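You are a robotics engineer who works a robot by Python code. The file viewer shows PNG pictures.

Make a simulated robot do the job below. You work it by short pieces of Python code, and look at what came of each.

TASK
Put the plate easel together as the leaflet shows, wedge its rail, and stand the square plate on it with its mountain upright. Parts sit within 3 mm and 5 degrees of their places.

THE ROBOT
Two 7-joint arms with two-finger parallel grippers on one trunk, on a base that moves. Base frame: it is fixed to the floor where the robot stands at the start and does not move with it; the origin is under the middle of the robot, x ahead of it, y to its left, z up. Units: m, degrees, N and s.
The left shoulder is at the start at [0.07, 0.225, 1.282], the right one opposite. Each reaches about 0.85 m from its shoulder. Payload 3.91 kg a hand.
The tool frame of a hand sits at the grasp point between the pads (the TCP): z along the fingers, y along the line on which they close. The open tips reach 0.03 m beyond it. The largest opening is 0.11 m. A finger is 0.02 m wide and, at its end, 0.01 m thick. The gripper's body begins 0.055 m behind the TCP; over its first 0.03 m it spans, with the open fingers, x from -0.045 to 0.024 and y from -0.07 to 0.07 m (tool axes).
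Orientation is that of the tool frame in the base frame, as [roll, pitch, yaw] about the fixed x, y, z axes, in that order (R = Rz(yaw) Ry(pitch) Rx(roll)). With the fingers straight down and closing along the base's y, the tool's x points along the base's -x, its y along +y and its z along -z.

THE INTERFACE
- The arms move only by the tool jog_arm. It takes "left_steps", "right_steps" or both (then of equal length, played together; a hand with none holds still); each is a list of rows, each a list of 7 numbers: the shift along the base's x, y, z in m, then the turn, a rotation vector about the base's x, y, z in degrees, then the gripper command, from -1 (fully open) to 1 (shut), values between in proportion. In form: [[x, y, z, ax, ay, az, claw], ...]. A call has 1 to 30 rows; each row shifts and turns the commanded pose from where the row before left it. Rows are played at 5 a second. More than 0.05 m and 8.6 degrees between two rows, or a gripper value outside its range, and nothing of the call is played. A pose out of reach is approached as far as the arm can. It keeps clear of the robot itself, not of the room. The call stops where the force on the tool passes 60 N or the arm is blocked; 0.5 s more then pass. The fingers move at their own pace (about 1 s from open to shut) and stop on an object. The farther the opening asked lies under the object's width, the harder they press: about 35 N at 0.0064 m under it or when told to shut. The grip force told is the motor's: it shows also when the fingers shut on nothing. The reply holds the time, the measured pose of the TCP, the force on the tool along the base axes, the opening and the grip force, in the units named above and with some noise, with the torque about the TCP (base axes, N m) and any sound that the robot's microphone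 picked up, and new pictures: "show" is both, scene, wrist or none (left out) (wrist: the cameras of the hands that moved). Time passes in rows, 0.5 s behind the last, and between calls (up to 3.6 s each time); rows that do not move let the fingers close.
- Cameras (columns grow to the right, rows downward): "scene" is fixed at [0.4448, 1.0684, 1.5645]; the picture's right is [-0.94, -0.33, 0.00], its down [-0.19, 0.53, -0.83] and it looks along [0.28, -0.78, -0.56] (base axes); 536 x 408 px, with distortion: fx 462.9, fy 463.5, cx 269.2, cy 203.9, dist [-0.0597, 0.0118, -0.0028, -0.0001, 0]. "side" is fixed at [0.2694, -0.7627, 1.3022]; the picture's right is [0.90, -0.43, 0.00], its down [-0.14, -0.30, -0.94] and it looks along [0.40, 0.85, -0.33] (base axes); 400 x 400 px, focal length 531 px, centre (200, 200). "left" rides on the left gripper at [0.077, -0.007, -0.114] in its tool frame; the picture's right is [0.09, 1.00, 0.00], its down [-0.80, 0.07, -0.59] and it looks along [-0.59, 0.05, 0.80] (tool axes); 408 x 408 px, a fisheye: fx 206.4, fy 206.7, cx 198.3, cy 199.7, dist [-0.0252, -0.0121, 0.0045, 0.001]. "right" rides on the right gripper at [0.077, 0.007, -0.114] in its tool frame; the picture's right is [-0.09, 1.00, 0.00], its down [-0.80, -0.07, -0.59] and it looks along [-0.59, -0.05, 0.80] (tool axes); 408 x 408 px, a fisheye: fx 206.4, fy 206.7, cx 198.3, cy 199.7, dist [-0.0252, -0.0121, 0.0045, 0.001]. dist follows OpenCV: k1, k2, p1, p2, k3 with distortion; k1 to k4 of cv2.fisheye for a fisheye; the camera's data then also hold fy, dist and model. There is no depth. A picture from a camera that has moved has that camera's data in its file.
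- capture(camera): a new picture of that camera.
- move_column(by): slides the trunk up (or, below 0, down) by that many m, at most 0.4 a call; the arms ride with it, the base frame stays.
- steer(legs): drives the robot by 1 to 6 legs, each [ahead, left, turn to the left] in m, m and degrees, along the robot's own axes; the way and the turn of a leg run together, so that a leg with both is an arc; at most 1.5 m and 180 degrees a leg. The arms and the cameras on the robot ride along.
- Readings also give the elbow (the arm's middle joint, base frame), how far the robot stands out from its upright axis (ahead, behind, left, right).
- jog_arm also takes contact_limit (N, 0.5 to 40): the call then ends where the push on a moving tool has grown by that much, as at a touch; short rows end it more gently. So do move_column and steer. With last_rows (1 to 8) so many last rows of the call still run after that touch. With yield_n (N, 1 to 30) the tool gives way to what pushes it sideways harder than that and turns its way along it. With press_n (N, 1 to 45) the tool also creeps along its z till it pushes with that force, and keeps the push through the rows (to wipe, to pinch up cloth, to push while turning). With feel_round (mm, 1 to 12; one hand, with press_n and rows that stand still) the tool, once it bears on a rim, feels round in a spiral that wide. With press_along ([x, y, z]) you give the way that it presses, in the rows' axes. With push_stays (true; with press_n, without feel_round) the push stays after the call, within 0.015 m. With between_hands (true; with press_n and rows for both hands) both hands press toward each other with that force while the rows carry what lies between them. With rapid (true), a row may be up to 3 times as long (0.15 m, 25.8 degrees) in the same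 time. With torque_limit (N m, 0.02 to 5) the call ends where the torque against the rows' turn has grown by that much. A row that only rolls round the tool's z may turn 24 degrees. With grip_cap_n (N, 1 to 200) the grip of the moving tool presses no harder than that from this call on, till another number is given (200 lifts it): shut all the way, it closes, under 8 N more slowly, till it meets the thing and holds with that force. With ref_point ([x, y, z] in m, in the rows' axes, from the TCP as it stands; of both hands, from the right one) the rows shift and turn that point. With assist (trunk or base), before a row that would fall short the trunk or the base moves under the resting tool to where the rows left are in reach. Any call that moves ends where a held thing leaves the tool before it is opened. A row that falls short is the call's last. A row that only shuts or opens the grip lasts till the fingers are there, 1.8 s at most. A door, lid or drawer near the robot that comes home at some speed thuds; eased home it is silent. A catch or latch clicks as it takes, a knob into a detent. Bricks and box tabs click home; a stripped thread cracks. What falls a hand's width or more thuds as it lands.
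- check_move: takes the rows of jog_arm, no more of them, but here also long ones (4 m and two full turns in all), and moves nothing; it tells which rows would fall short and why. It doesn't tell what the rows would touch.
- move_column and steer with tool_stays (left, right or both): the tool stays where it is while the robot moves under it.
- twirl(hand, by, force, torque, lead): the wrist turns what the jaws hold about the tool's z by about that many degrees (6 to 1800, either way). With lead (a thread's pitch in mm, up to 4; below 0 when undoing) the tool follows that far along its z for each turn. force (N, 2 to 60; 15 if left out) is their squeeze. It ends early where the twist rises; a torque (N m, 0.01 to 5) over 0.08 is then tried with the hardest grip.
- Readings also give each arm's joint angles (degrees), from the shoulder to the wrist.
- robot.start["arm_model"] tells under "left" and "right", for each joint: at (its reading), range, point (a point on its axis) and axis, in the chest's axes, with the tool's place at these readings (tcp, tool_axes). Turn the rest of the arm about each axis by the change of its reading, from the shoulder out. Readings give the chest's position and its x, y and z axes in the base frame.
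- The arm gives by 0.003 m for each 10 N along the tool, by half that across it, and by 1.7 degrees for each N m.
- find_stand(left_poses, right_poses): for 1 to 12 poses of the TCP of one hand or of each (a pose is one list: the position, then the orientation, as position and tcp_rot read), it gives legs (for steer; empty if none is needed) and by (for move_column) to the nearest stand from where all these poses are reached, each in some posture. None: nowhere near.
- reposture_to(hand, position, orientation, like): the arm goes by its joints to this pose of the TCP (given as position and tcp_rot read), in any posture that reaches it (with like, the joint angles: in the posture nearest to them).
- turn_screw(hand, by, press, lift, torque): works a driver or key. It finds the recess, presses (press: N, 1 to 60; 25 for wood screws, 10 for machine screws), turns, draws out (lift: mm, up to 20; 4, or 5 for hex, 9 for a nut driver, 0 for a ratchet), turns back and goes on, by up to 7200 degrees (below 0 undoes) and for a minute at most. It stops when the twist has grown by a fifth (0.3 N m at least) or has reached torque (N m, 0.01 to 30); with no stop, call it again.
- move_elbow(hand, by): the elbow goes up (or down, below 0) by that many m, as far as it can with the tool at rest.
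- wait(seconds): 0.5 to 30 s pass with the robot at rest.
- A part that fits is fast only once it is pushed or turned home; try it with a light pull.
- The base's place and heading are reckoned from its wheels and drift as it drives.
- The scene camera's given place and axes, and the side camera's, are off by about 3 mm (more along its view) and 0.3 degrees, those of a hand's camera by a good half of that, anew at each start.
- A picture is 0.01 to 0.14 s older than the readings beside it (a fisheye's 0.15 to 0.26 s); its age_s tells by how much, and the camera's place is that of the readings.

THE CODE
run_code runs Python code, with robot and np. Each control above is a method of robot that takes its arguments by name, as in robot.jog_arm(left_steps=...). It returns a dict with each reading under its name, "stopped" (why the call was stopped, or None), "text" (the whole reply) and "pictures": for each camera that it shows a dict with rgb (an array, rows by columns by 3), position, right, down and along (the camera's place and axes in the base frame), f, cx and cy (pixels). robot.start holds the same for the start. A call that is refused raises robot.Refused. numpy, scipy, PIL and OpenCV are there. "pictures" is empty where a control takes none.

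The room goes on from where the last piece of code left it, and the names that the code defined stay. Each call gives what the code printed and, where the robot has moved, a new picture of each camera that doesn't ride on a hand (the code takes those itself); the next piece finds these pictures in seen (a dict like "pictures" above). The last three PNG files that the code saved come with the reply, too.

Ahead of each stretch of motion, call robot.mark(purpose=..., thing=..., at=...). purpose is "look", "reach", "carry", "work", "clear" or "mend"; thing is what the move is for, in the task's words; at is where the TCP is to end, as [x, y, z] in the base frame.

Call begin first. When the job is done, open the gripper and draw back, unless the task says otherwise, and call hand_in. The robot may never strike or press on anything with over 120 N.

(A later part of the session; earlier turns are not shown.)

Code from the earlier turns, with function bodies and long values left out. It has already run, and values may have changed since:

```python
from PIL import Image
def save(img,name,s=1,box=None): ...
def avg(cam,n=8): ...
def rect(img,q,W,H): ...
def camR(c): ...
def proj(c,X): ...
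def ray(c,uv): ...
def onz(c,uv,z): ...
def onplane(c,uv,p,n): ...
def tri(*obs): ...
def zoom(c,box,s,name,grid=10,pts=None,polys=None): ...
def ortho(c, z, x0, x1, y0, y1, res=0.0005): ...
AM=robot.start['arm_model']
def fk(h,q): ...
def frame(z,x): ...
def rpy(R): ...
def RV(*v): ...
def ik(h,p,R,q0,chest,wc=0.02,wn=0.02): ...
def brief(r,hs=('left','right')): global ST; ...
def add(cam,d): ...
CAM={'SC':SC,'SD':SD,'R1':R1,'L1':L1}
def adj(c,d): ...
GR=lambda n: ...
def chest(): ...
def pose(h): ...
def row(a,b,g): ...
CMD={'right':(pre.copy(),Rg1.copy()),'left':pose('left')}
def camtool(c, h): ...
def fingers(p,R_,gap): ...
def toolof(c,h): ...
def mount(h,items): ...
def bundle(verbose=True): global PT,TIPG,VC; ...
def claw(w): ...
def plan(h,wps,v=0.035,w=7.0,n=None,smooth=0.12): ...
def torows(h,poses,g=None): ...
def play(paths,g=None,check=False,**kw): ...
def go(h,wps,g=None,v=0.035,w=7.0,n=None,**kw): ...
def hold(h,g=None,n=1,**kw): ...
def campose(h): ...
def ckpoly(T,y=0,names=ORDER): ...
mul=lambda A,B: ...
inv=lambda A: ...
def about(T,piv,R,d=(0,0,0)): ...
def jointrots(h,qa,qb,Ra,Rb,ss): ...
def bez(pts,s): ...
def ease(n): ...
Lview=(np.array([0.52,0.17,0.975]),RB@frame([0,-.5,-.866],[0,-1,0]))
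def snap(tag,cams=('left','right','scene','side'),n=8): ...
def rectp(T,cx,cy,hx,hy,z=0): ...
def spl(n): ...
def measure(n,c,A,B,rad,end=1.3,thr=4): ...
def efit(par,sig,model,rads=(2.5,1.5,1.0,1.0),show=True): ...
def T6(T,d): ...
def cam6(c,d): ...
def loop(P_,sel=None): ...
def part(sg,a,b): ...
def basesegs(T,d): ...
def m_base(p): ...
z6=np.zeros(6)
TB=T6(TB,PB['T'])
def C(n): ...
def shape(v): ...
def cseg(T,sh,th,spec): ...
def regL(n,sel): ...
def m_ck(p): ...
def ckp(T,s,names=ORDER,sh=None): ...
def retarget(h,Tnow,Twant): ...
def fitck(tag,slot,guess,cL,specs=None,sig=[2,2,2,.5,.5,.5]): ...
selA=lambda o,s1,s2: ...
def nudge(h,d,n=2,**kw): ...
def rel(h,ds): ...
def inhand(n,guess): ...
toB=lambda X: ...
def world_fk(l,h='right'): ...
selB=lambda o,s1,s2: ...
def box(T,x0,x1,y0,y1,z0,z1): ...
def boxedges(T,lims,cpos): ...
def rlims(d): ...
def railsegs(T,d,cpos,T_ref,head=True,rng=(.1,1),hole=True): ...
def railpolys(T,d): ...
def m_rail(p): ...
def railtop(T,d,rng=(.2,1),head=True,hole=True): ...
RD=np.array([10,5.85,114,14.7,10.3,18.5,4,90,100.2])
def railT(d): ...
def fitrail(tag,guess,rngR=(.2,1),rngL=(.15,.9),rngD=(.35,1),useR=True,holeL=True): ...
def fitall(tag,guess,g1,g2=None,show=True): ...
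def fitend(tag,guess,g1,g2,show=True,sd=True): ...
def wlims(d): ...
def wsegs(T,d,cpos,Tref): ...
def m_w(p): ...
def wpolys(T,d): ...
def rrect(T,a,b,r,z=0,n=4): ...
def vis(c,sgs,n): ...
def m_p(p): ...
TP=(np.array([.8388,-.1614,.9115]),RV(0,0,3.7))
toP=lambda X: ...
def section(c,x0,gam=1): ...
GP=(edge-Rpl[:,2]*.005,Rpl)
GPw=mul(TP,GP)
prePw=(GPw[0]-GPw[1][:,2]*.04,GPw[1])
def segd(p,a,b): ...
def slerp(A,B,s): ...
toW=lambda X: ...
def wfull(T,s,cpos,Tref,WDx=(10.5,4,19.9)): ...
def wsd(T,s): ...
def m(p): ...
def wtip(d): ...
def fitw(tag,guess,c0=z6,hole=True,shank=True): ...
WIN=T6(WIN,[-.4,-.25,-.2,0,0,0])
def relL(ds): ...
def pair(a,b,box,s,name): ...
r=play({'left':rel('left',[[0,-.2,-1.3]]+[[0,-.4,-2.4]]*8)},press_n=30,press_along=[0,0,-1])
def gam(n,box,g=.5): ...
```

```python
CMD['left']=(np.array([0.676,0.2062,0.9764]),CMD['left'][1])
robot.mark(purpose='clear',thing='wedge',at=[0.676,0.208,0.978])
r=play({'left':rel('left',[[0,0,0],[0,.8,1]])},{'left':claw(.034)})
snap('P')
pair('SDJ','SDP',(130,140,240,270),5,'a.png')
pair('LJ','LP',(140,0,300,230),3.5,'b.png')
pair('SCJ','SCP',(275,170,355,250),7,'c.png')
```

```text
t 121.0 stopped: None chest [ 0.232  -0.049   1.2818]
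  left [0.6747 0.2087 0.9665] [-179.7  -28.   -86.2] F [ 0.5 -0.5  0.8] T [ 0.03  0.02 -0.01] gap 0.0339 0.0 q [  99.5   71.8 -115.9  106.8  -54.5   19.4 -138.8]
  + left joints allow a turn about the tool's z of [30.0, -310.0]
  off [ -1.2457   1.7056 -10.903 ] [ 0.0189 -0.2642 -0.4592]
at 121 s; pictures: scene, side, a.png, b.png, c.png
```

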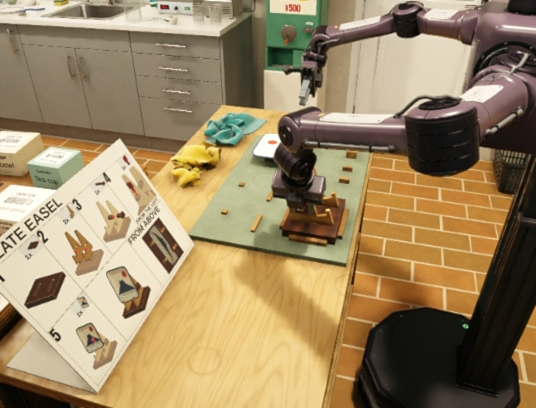

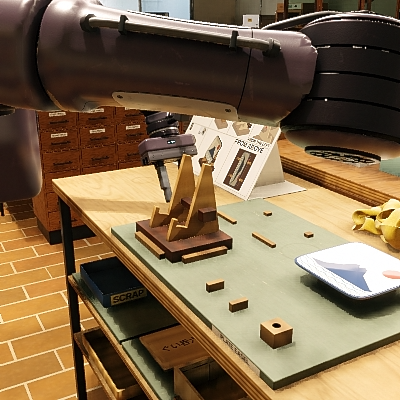

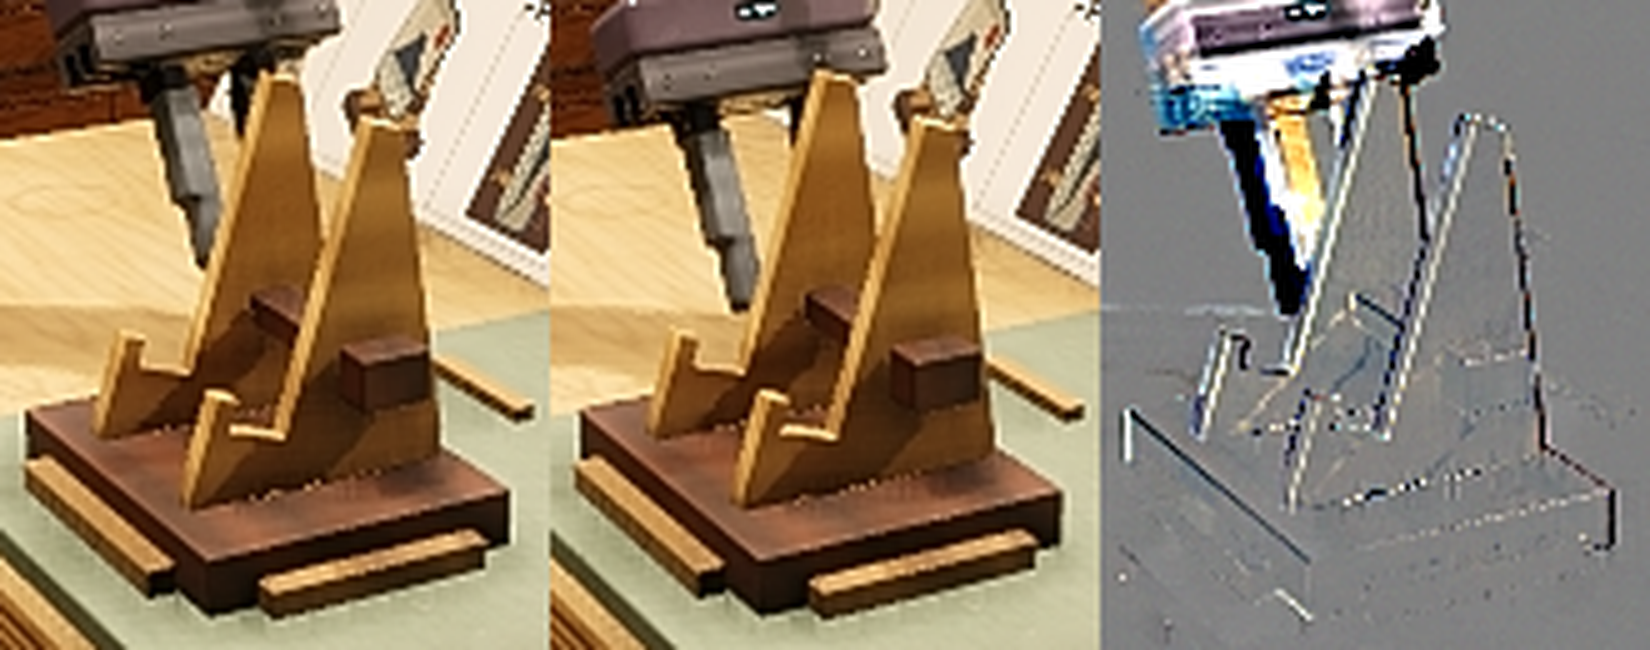

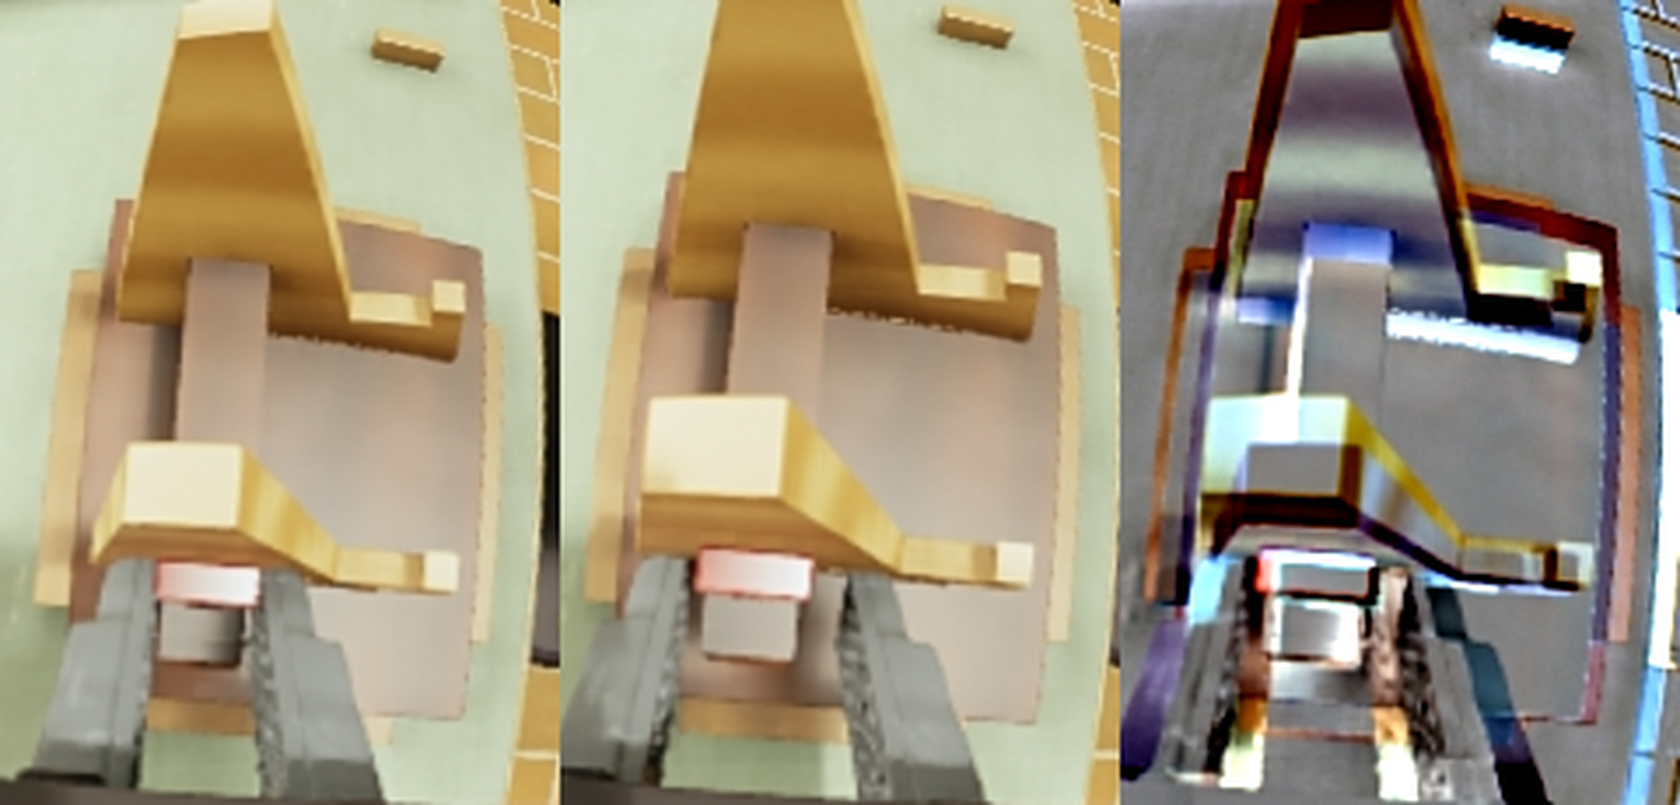

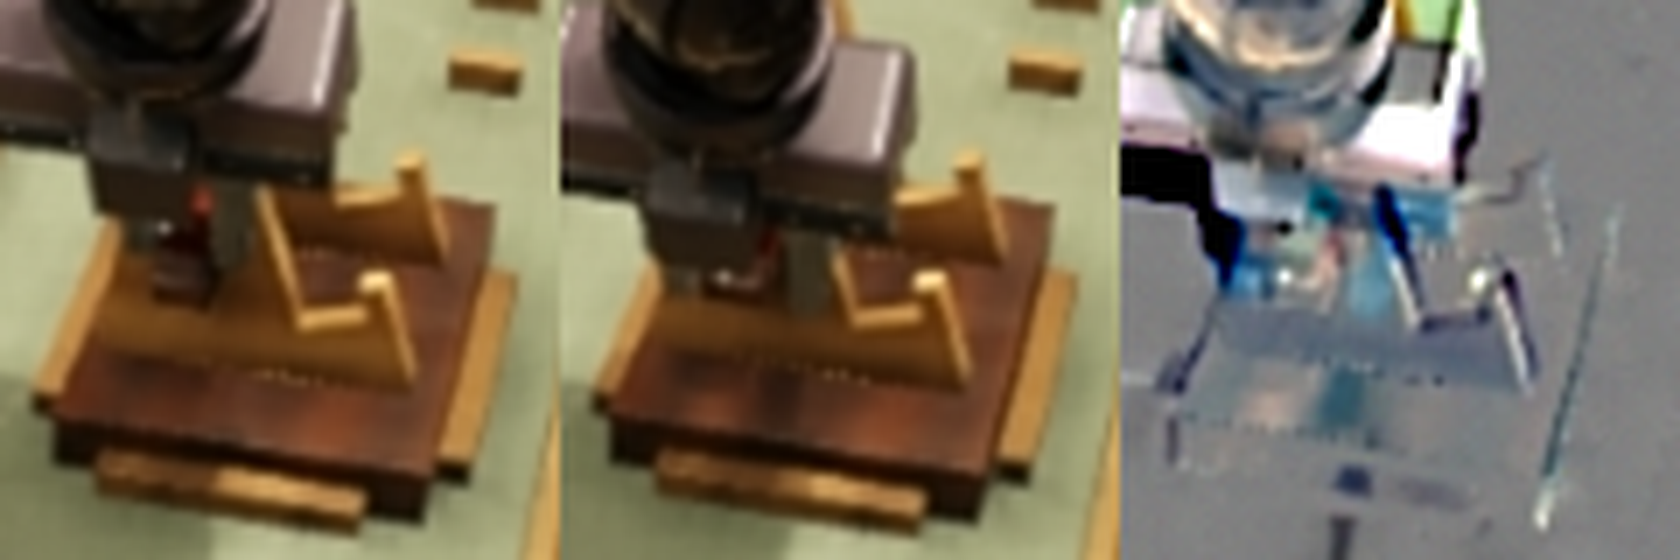

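```python
CMD['left']=(np.array([0.6747,0.2087,0.9665]),CMD['left'][1])
print('Lview',Lview, rpy(Lview[1]) if isinstance(Lview,tuple) else '')
print(TP,GP,GPw,prePw)
def platepose(up=0,fr=0,y=0,dep=13.5,lean=18.1):
    a=np.radians(lean); u=np.array([np.sin(a),0,np.cos(a)]); n=np.array([-np.cos(a),0,np.sin(a)])
    p=np.array([-12.4,y,21.7])+(80.5+up)*u+(dep+fr)*n
    return mul(TB,(p/1000,np.c_[u,np.cross(n,u),n]))
PF=platepose(); HF=mul(PF,GP); print(PF,HF,rpy(HF[1]))
print(np.array(AM['right']['range']))
q0=np.array(ST['right_joint angles'])
for dz in (0,-.05,-.08,-.12,-.16):
    ch=chest()+[0,0,dz]; q=q0; print('dz',dz)
    for nm,T in (('pre',prePw),('grasp',GPw),('lift',(GPw[0]+[0,0,.05],GPw[1])),('mid',((GPw[0]+HF[0])/2+[0,0,.06],slerp(GPw[1],HF[1],.5))),('above',mul(platepose(25,8),GP)),('fin',HF),('out',T6(HF,[0,0,-60,0,0,0]))):
        q,e,er=ik('right',T[0],T[1],q,ch); print('  ',nm,q.round(0),round(e*1000,1),round(er,1),'elbow',(fk('right',q)[2][3]+ch).round(3),'wrist',(fk('right',q)[2][5]+ch).round(3))
```

```text
Lview (array([0.52 , 0.17 , 0.975]), array([[ 0.0589, -0.9977,  0.034 ],
       [-0.864 , -0.068 , -0.4989],
       [ 0.5   ,  0.    , -0.866 ]])) [180.     -30.0007 -86.1   ]
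(array([ 0.8388, -0.1614,  0.9115]), array([[ 0.9979, -0.0645,  0.    ],
       [ 0.0645,  0.9979,  0.    ],
       [ 0.    ,  0.    ,  1.    ]])) (array([ 0.    , -0.0852, -0.0003]), array([[ 1.    ,  0.    ,  0.    ],
       [ 0.    , -0.342 ,  0.9397],
       [ 0.    , -0.9397, -0.342 ]])) (array([ 0.8443, -0.2464,  0.9112]), array([[ 0.9979,  0.0221, -0.0606],
       [ 0.0645, -0.3413,  0.9377],
       [ 0.    , -0.9397, -0.342 ]])) (array([ 0.8467, -0.2839,  0.9249]), array([[ 0.9979,  0.0221, -0.0606],
       [ 0.0645, -0.3413,  0.9377],
       [ 0.    , -0.9397, -0.342 ]]))
(array([0.6538, 0.1361, 1.003 ]), array([[ 0.3125, -0.0714, -0.9472],
       [ 0.0188,  0.9974, -0.0689],
       [ 0.9497,  0.0038,  0.313 ]])) (array([0.6602, 0.0512, 1.0026]), array([[ 0.3125,  0.9145,  0.2569],
       [ 0.0188, -0.2764,  0.9609],
       [ 0.9497, -0.2954, -0.1035]])) [-109.3111  -71.7565    3.4375]
[[ -66.  170.]
 [ -23.  147.]
 [-147.  147.]
 [   2.  144.]
 [ -84.   84.]
 [-115.  115.]
 [-172.  172.]]
dz 0
   pre [  66.   24. -111.   15.   -7.   93.  -39.] 0.3 0.1 elbow [ 0.553 -0.378  1.162] wrist [ 0.858 -0.462  0.99 ]
   grasp [  66.   25. -111.   24.   -5.   85.  -37.] 0.0 0.0 elbow [ 0.551 -0.385  1.164] wrist [ 0.856 -0.425  0.976]
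   lift [  74.   34. -111.   40.  -13.   80.  -40.] 0.0 0.0 elbow [ 0.546 -0.426  1.207] wrist [ 0.856 -0.425  1.026]
   mid [ 72.  53. -99.  95.  -7.  34. -66.] 0.0 0.0 elbow [ 0.485 -0.5    1.218] wrist [ 0.726 -0.279  1.069]
   above [  58.   41.  -97.  109.    9.    6. -105.] 0.0 0.0 elbow [ 0.5   -0.456  1.155] wrist [ 0.612 -0.131  1.049]
   fin [  52.   40.  -94.  106.    8.    9. -109.] 0.0 0.0 elbow [ 0.489 -0.451  1.133] wrist [ 0.611 -0.131  1.022]
   out [  48.   51.  -90.  113.    6.   13. -111.] 0.0 0.0 elbow [ 0.45  -0.496  1.149] wrist [ 0.596 -0.189  1.028]
dz -0.05
   pre [  76.   31. -112.   30.  -30.   87.  -56.] 0.0 0.0 elbow [ 0.554 -0.414  1.161] wrist [ 0.858 -0.462  0.99 ]
   grasp [  74.   32. -108.   36.  -29.   81.  -54.] 0.0 0.0 elbow [ 0.552 -0.415  1.156] wrist [ 0.856 -0.425  0.976]
   lift [  80.   37. -106.   45.  -35.   77.  -54.] 0.0 0.0 elbow [ 0.545 -0.439  1.185] wrist [ 0.856 -0.425  1.026]
   mid [ 71.  56. -90.  99. -15.  33. -64.] 0.0 0.0 elbow [ 0.474 -0.51   1.174] wrist [ 0.726 -0.279  1.069]
   above [  60.   44.  -91.  115.    3.    3. -102.] 0.0 0.0 elbow [ 0.497 -0.466  1.116] wrist [ 0.612 -0.131  1.049]
   fin [  54.   43.  -89.  112.    3.    5. -106.] 0.0 0.0 elbow [ 0.489 -0.462  1.097] wrist [ 0.611 -0.131  1.022]
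   out [  51.   55.  -85.  119.    1.    9. -107.] 0.0 0.0 elbow [ 0.447 -0.506  1.114] wrist [ 0.596 -0.189  1.028]
dz -0.08
   pre [  80.   34. -111.   35.  -37.   86.  -59.] 0.0 0.0 elbow [ 0.552 -0.426  1.152] wrist [ 0.858 -0.462  0.99 ]
   grasp [  78.   34. -106.   41.  -36.   79.  -57.] 0.0 0.0 elbow [ 0.55  -0.427  1.144] wrist [ 0.856 -0.425  0.976]
   lift [  83.   39. -105.   48.  -40.   76.  -56.] 0.0 0.0 elbow [ 0.542 -0.446  1.17 ] wrist [ 0.856 -0.425  1.026]
   mid [ 74.  57. -88. 102. -17.  32. -62.] 0.0 0.0 elbow [ 0.471 -0.514  1.153] wrist [ 0.726 -0.279  1.069]
   above [ 62.  45. -89. 118.   0.   1. -99.] 0.0 0.0 elbow [ 0.5   -0.471  1.098] wrist [ 0.612 -0.131  1.049]
   fin [  57.   44.  -87.  116.    0.    2. -103.] 0.0 0.0 elbow [ 0.492 -0.467  1.078] wrist [ 0.611 -0.131  1.022]
   out [  53.   56.  -83.  123.   -1.    8. -104.] 0.0 0.0 elbow [ 0.448 -0.511  1.095] wrist [ 0.596 -0.189  1.028]
dz -0.12
   pre [  85.   37. -110.   41.  -43.   84.  -61.] 0.0 0.0 elbow [ 0.547 -0.439  1.135] wrist [ 0.858 -0.462  0.99 ]
   grasp [  82.   38. -104.   46.  -42.   77.  -58.] 0.0 0.0 elbow [ 0.545 -0.441  1.124] wrist [ 0.856 -0.425  0.976]
   lift [  88.   41. -103.   52.  -44.   75.  -55.] 0.0 0.0 elbow [ 0.537 -0.456  1.149] wrist [ 0.856 -0.425  1.026]
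   mid [ 78.  58. -86. 104. -20.  32. -58.] 0.0 0.0 elbow [ 0.468 -0.519  1.127] wrist [ 0.726 -0.279  1.069]
   above [ 67.  46. -87. 121.  -3.  -1. -93.] 0.0 0.0 elbow [ 0.505 -0.474  1.078] wrist [ 0.612 -0.131  1.049]
   fin [ 61.  45. -85. 119.  -2.  -0. -98.] 0.0 0.0 elbow [ 0.498 -0.472  1.057] wrist [ 0.611 -0.131  1.022]
   out [ 58.  58. -81. 126.  -4.   5. -98.] 0.0 0.0 elbow [ 0.45  -0.516  1.071] wrist [ 0.596 -0.189  1.028]
dz -0.16
   pre [  90.   40. -110.   45.  -47.   83.  -60.] 0.0 0.0 elbow [ 0.541 -0.45   1.116] wrist [ 0.858 -0.462  0.99 ]
   grasp [  86.   40. -103.   51.  -45.   75.  -56.] 0.0 0.0 elbow [ 0.539 -0.453  1.104] wrist [ 0.856 -0.425  0.976]
   lift [  92.   43. -103.   55.  -46.   75.  -52.] 0.0 0.0 elbow [ 0.531 -0.463  1.127] wrist [ 0.856 -0.425  1.026]
   mid [ 82.  59. -85. 105. -21.  33. -53.] 0.0 0.0 elbow [ 0.467 -0.521  1.102] wrist [ 0.726 -0.279  1.069]
   above [ 73.  46. -85. 123.  -5.  -3. -86.] 0.0 0.0 elbow [ 0.51  -0.477  1.06 ] wrist [ 0.612 -0.131  1.049]
   fin [ 67.  46. -84. 122.  -5.  -2. -91.] 0.0 0.0 elbow [ 0.504 -0.475  1.038] wrist [ 0.611 -0.131  1.022]
   out [ 63.  59. -79. 129.  -6.   4. -91.] 0.0 0.0 elbow [ 0.454 -0.519  1.049] wrist [ 0.596 -0.189  1.028]
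at 121 s; pictures: none, as the robot has not moved
```

```python
RL2=RV([0,-13,0])@CMD['left'][1]; pL2=np.array([0.535,0.155,1.04])
p0,R0=CMD['left']; n=11
ctrl=[p0,p0+[.006,.02,.04],[0.675,0.265,1.04],[0.57,0.235,1.04],pL2]
path=[(bez(ctrl,s),slerp(R0,RL2,(s-.3)/.7)) for s in ease(n)]
for p,_ in path: print(p)
print(ik('left',pL2,RL2,np.array(ST['left_joint angles']),chest()))
play({'left':path},{'left':claw(.044)},check=True)
```

```text
[0.6756 0.2126 0.9739]
[0.6759 0.2205 0.9872]
[0.6724 0.2293 1.0013]
[0.664  0.2357 1.0133]
[0.6502 0.2384 1.0231]
[0.6315 0.2363 1.0304]
[0.6088 0.2283 1.0354]
[0.5842 0.2139 1.0384]
[0.5601 0.1927 1.0397]
[0.5424 0.1693 1.04  ]
[0.535 0.155 1.04 ]
(array([ 148.1632,  106.9762, -147.    ,  144.    ,  -72.3391,    4.623 , -134.8261]), np.float64(0.009814379316083142), np.float64(2.641513687899416))
left hand would fall short: row 10, 11 (row 10: joint 4 at its end (1 is at the shoulder); short by 0.008 m and 0.0 degrees; the last pose is in reach with the trunk moved by 0.05 m; with assist the robot looks for a place from which the rows are in reach)
at 121 s; pictures: scene, side
```

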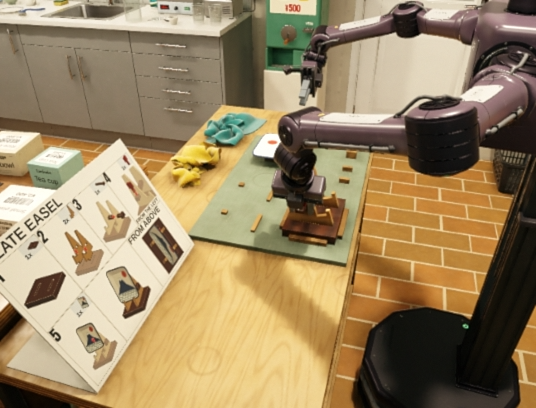

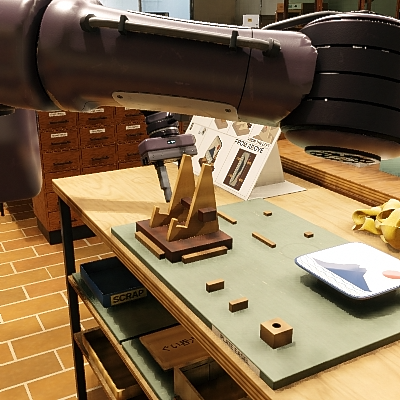

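```python
pL2=np.array([0.53,0.165,1.035]); ctrl=[p0,p0+[.006,.02,.04],[0.675,0.265,1.04],[0.57,0.235,1.035],pL2]
path=[(bez(ctrl,s),R0) for s in ease(11)]
t=robot.check_move(left_steps=torows('left',path,claw(.044)))['text']; print(t)
if 'fall short' not in t or 'no row' in t:
    robot.mark(purpose='clear',thing='wedge',at=pL2.tolist())
    r=play({'left':path},{'left':[claw(.044)]*len(path)})
    snap('Q'); save(CAM['LQ']['rgb'],'a.png',2)
    save(gam('SCQ',(275,165,355,250),.7),'b.png',12)
```

```text
every row is in reach
t 123.7 stopped: None chest [ 0.2294 -0.0502  1.281 ]
  left [0.53   0.1622 1.0348] [-179.7  -28.   -86.2] F [-0.2 -0.3 -0.3] T [-0.01  0.01 -0.01] gap 0.0439 0.0 q [ 105.5   94.4 -107.3  142.1  -67.    14.3 -125.2]
  + left joints allow a turn about the tool's z of [40.0, -290.0]
  off [ 0.  -2.8 -0.2] [ 0.0189 -0.2642 -0.4592]
at 124 s; pictures: scene, side, a.png, b.png
```

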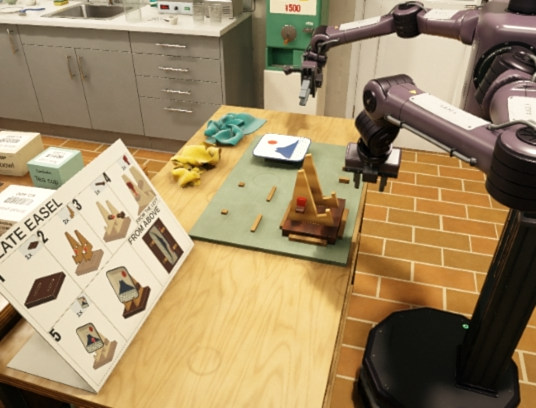

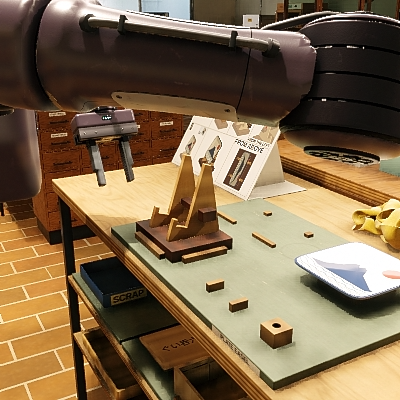

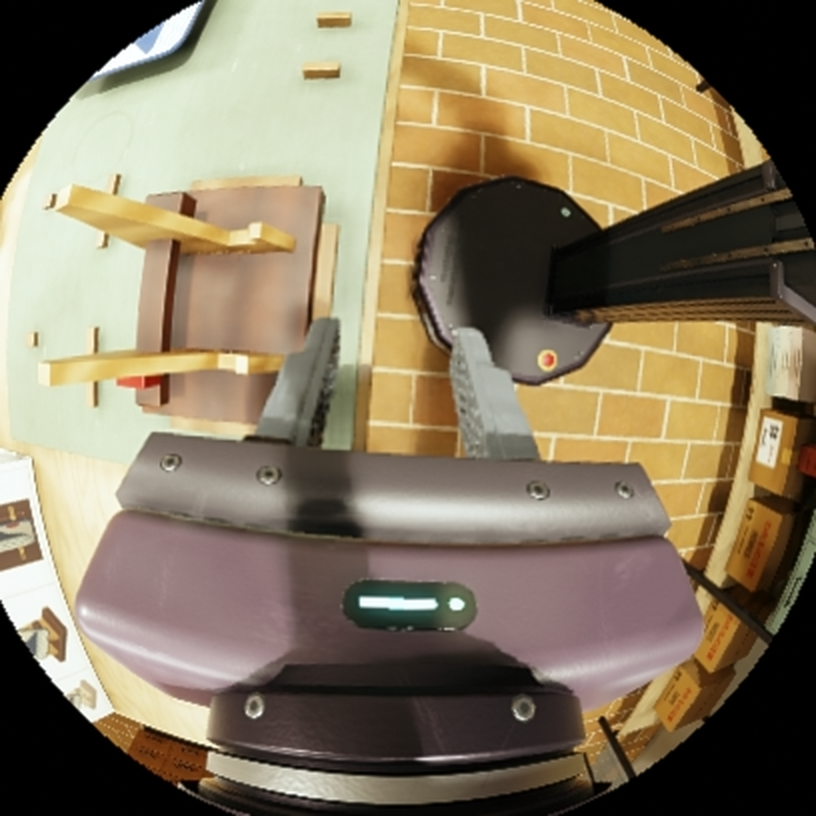

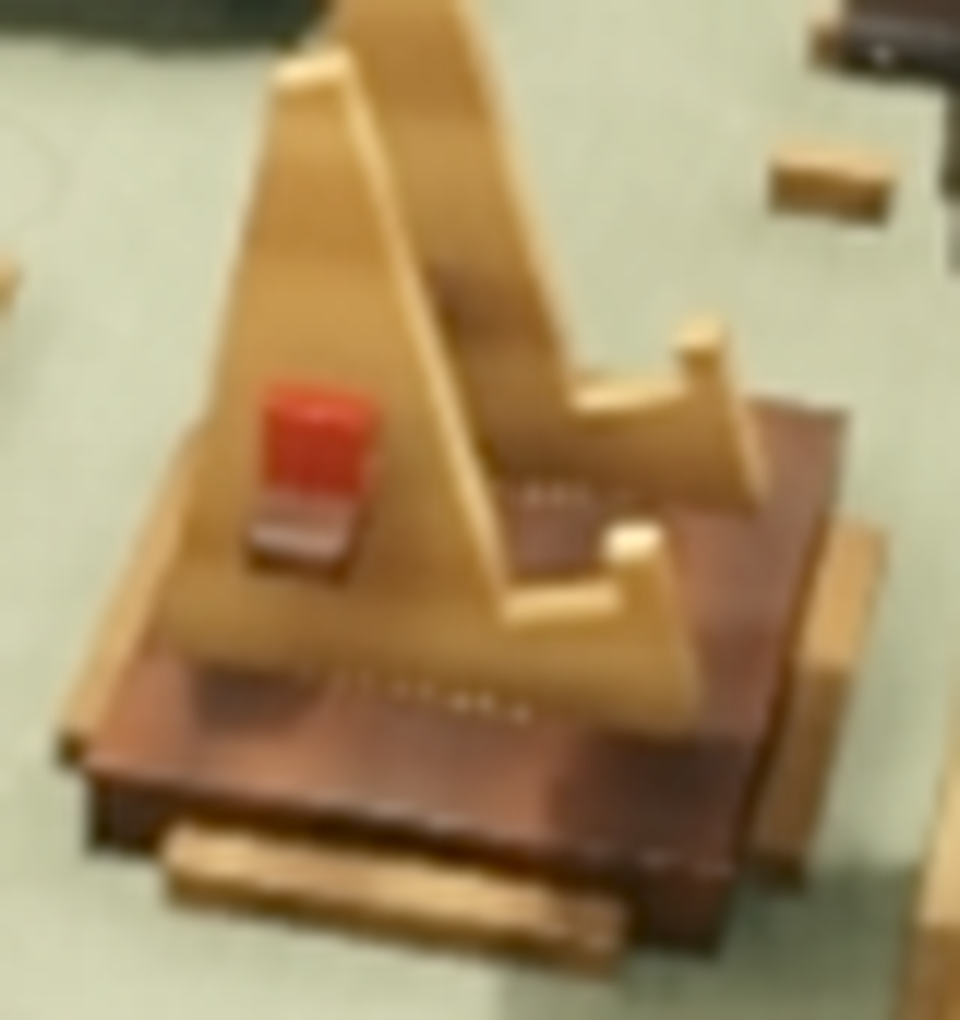

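```python
robot.mark(purpose='reach',thing='square plate',at=GPw[0].round(4).tolist())
r=robot.move_column(by=-0.06); brief(r)
for h in CMD: CMD[h]=(CMD[h][0]+[0,0,-.06],CMD[h][1]); print(h,(pose(h)[0]-CMD[h][0])*1000)
snap('R'); save(CAM['LR']['rgb'],'a.png',2)
zoom(C('RR'),(0,0,408,408),2,'b.png',grid=0,polys=[rrect(TP,80.5,80.5,27,0)])
```

```text
t 125.0 stopped: None chest [ 0.2286 -0.0504  1.221 ]
  left [0.5292 0.1629 0.9762] [-179.7  -28.   -86.2] F [ 0.6 -0.6  0.7] T [ 0.03 -0.03 -0.01] gap 0.0439 0.0 q [ 109.1   94.4 -110.6  142.   -67.3   14.4 -125.3]
  right [ 0.8158 -0.3045  0.9711] [-110.     0.     3.7] F [-0.4  0.2 -1. ] T [-0.02  0.01 -0.03] gap 0.0177 0.0 q [  84.5   41.  -107.8   45.   -56.    81.6  -74.1]
right [0.8 0.5 1.1]
left [-0.8 -2.1  1.2]
at 125 s; pictures: scene, side, a.png, b.png
```

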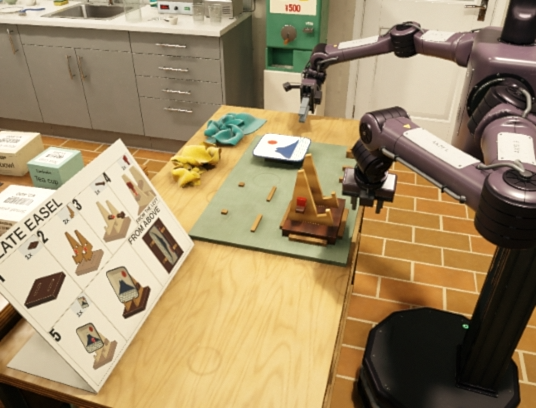

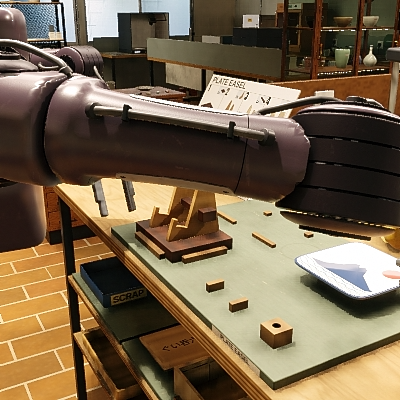

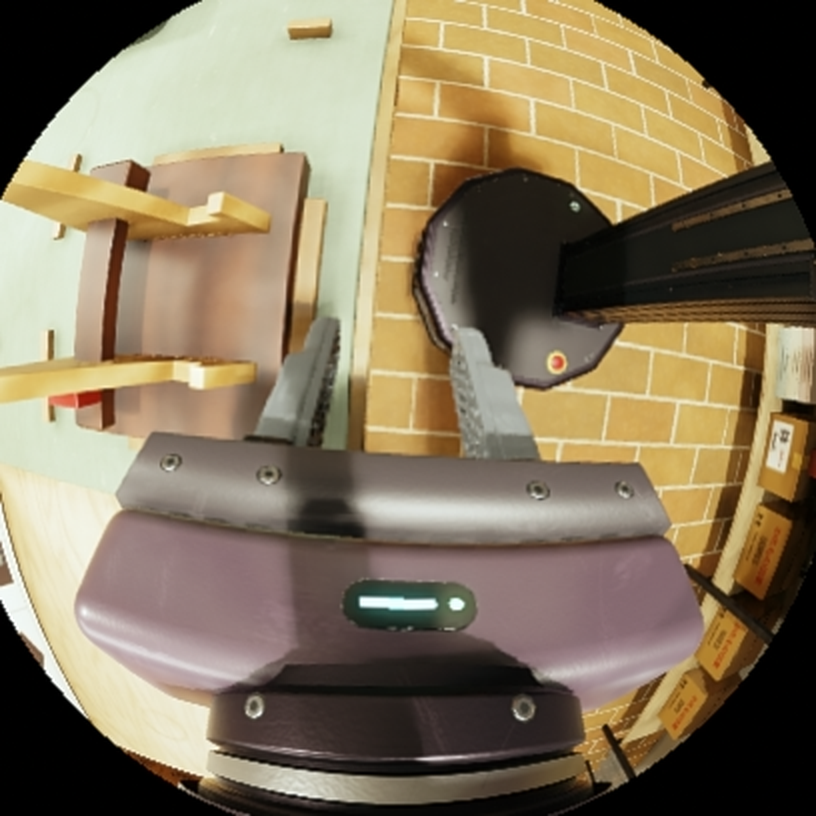

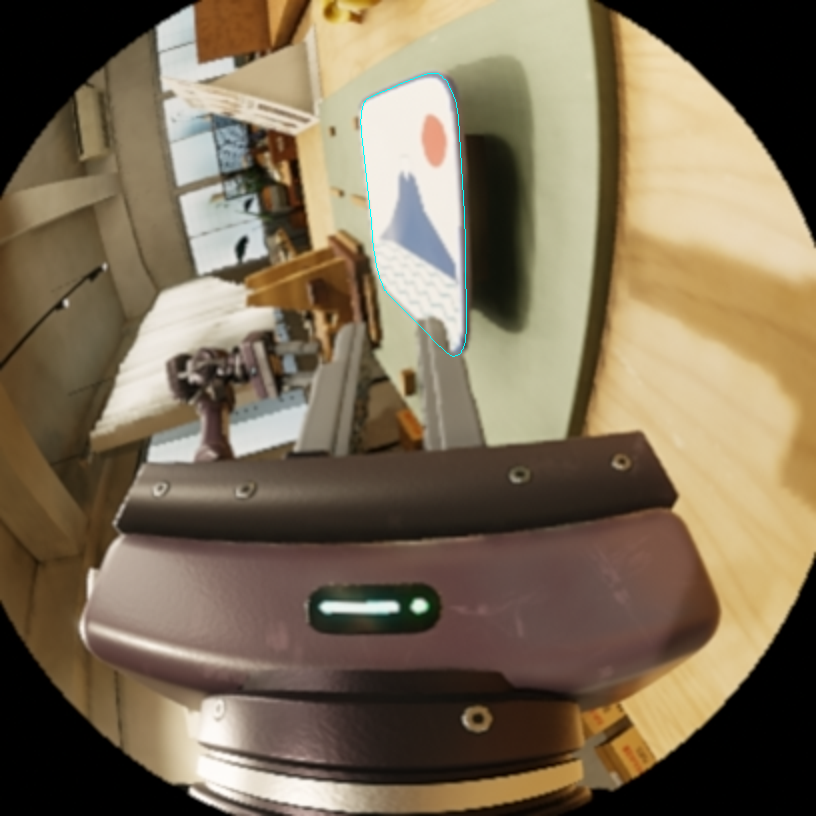

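```python
p0,R0=CMD['right']
path=[(bez([p0,[0.843,-0.315,0.94],prePw[0]],s),prePw[1]) for s in ease(5)]
play({'right':path},check=True)
r=play({'right':path})
snap('S')
zoom(C('RS'),(120,0,300,240),5,'a.png',grid=0,polys=[rrect(TP,80.5,80.5,27,0)])
save(gam('RS',(120,0,300,240),.6),'b.png',5)
print(toolof(CAM['RS'],'right')[0])
```

```text
every row is in reach
t 127.0 stopped: None chest [ 0.2289 -0.05    1.221 ]
  right [ 0.8467 -0.283   0.9243] [-109.9   -0.1    3.7] F [0.4 0.4 0. ] T [-0.01  0.01 -0.01] gap 0.0177 0.0 q [  77.8   28.3 -112.1   26.8  -42.4   89.   -65.8]
  + right joints allow a turn about the tool's z of [200.0, -180.0]
  off [-0.0237  0.9302 -0.5909] [ 0.1062 -0.0933  0.0001]
[ 0.8469 -0.2816  0.9257]
at 127 s; pictures: scene, side, a.png, b.png
```

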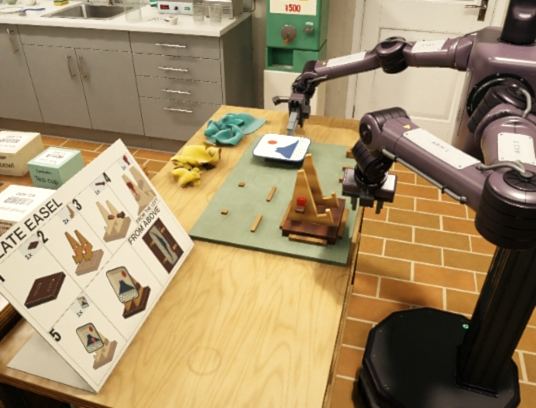

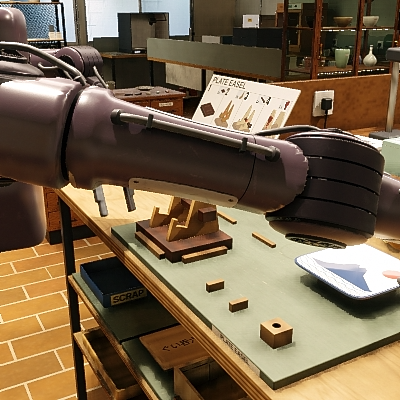

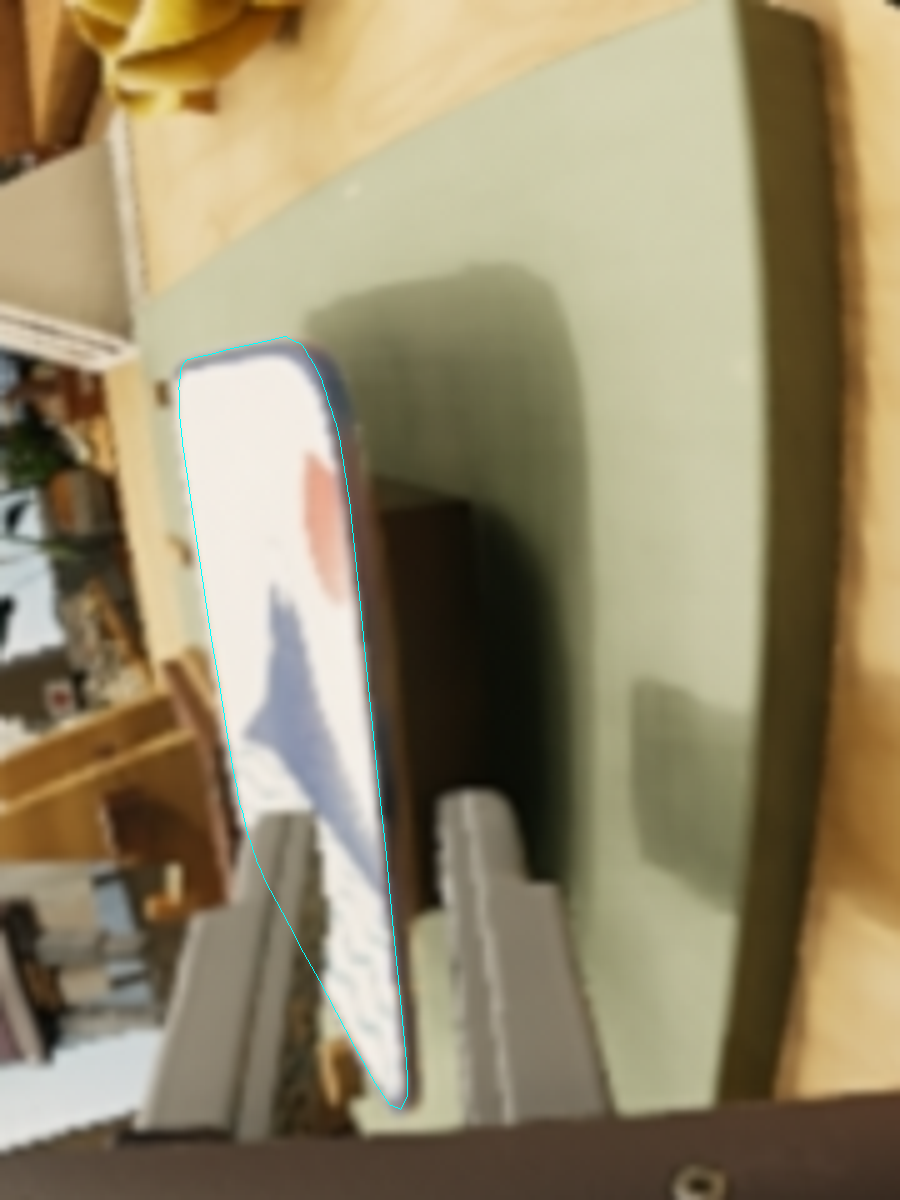

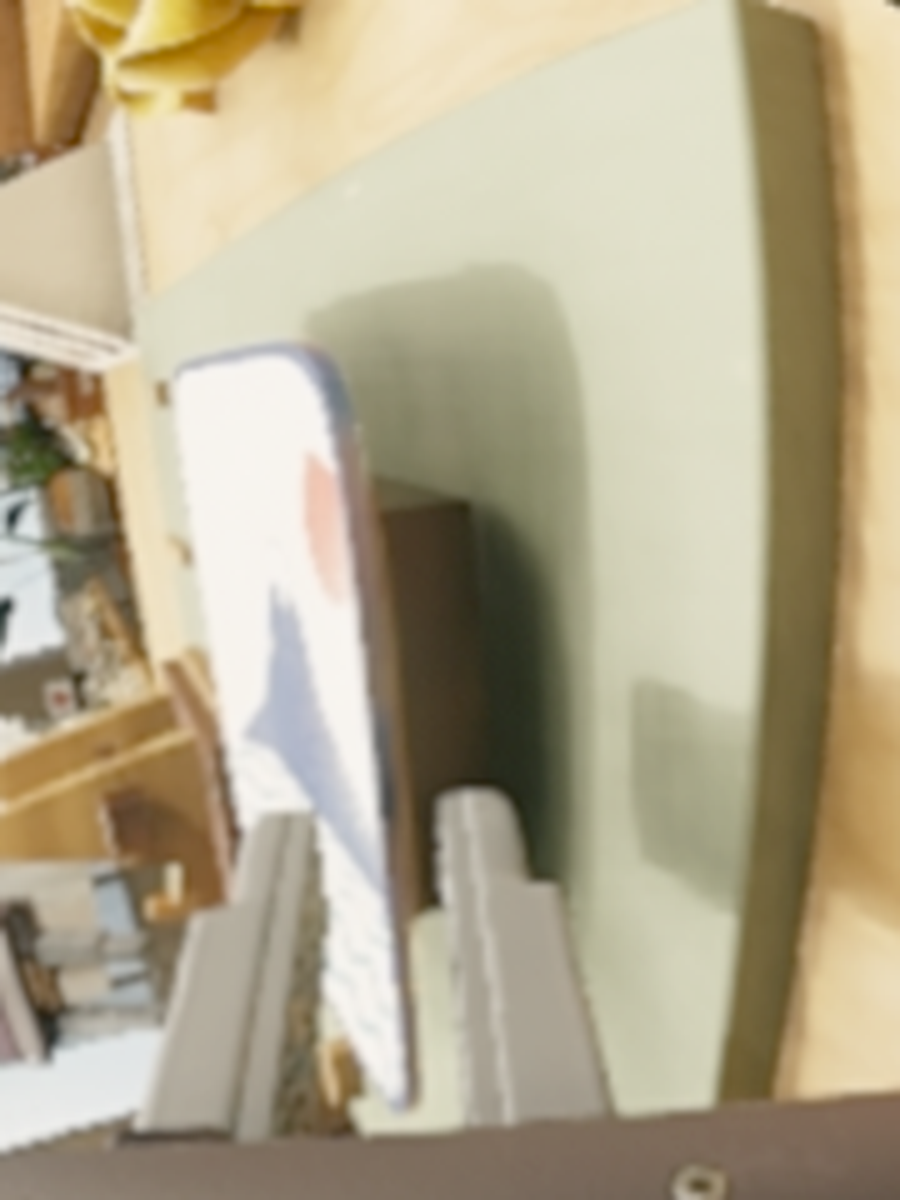

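```python
def fingers(T,gap):
    return [np.array([T[0]+T[1]@np.array([x,s*gap/2,z]) for x,z in ((.01,-.01),(.01,.03),(-.01,.03),(-.01,-.01))]) for s in (-1,1)]
def plsegs(T): return loop(rrect(T,77.5,77.5,24.4,0))   # 0-3 corner(+,-),4 +x edge,5-8 corner,9 +y edge,10-13,14 -x edge,15-18,19 -y edge
c=C('RS'); Tt=toolof(CAM['RS'],'right')
def m(p):
    s=plsegs(T6(TP,p['T'])); return {'RS':(c,s[0:5]+[part(s[19],0,.2),part(s[19],.55,.72),part(s[19],.96,1)]+s[15:19]+[part(s[9],0,.8)])}
p=efit(dict(T=z6),dict(T=[2,2,2,.3,.3,.4]),m,rads=(3,2,1.5,1))
TPs=T6(TP,p['T']); d=mul(inv(TPs),Tt); print(d[0]*1000,rpy(d[1]))
print('rim top in tool',mul(inv(Tt),T6(TPs,[0,-80.5,0,0,0,0]))[0]*1000)
zoom(c,(140,50,250,230),7,'a.png',grid=0,polys=[rrect(TPs,77.5,77.5,24.4,0),rrect(TPs,80.5,80.5,27,-4)]+fingers(Tt,.0177))
```

```text
{'RS': (78, 0.19)}
  T [-0.13 -1.99  1.05  0.51 -0.27 -0.08] +- [0.08 0.32 0.09 0.05 0.05 0.13]
[   0.7217 -118.3639   14.1918] [-110.4253    0.161     0.1969]
rim top in tool [-0.5517  0.0863 40.4387]
at 127 s; pictures: a.png
```

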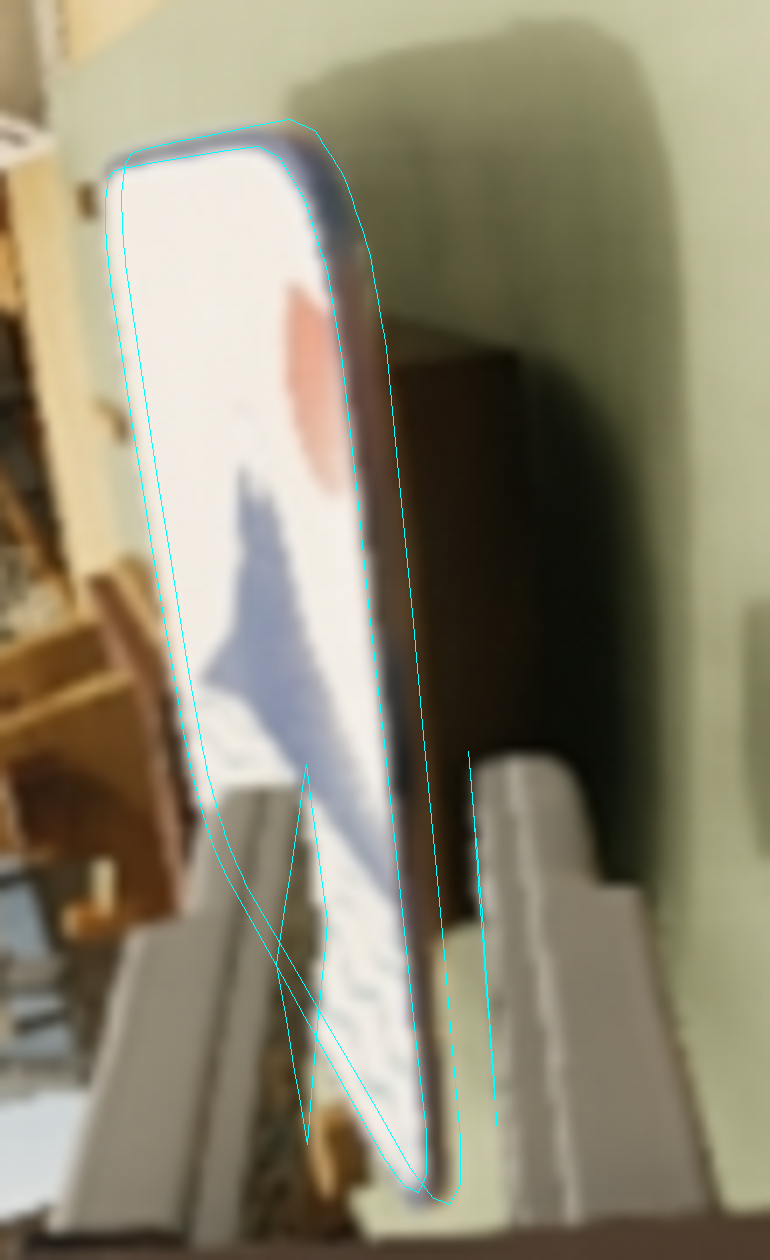

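```python
T0=CMD['right']
path=[T6(T0,[-.5*min(1,s*3),1.5*min(1,s*3),36.5*s,0,0,0]) for s in ease(7)]
r=play({'right':path},contact_limit=5)
snap('T')
c=C('RT'); Tt=toolof(CAM['RT'],'right')
def m(p):
    s=plsegs(T6(TP,p['T'])); return {'RT':(c,s[0:5]+[part(s[19],.75,1)]+[part(s[9],0,.8)])}
p=efit(dict(T=p['T']),dict(T=[2,2,2,.3,.3,.4]),m,rads=(3,2,1.5,1))
TPs=T6(TP,p['T']); d=mul(inv(TPs),Tt); print(d[0]*1000,rpy(d[1]))
print('rim top in tool',mul(inv(Tt),T6(TPs,[0,-80.5,0,0,0,0]))[0]*1000)
zoom(c,(130,50,250,240),7,'a.png',grid=0,polys=[rrect(TPs,77.5,77.5,24.4,0)]+fingers(Tt,.0177))
save(gam('RT',(130,50,250,240),.6),'b.png',7)
```

```text
t 129.0 stopped: None chest [ 0.2299 -0.0511  1.2212]
  right [ 0.8441 -0.2514  0.9114] [-110.    -0.1    3.7] F [ 0.7  0.9 -0.9] T [ 0.02  0.01 -0.01] gap 0.0177 0.0 q [  76.1   27.  -107.3   28.9  -46.6   83.5  -69.1]
  + right joints allow a turn about the tool's z of [210.0, -190.0]
  off [ 0.0556 -1.1528  0.4024] [ 0.0065 -0.0998  0.    ]
{'RT': (64, 0.17)}
  T [ 1.72 -2.43 -0.62  0.24 -0.27 -0.29] +- [0.08 1.72 0.35 0.11 0.11 0.13]
[  0.5935 -86.7106   0.6404] [-110.3039    0.1838    0.2396]
rim top in tool [-0.5655 -1.5536  6.0498]
at 129 s; pictures: scene, side, a.png, b.png
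```

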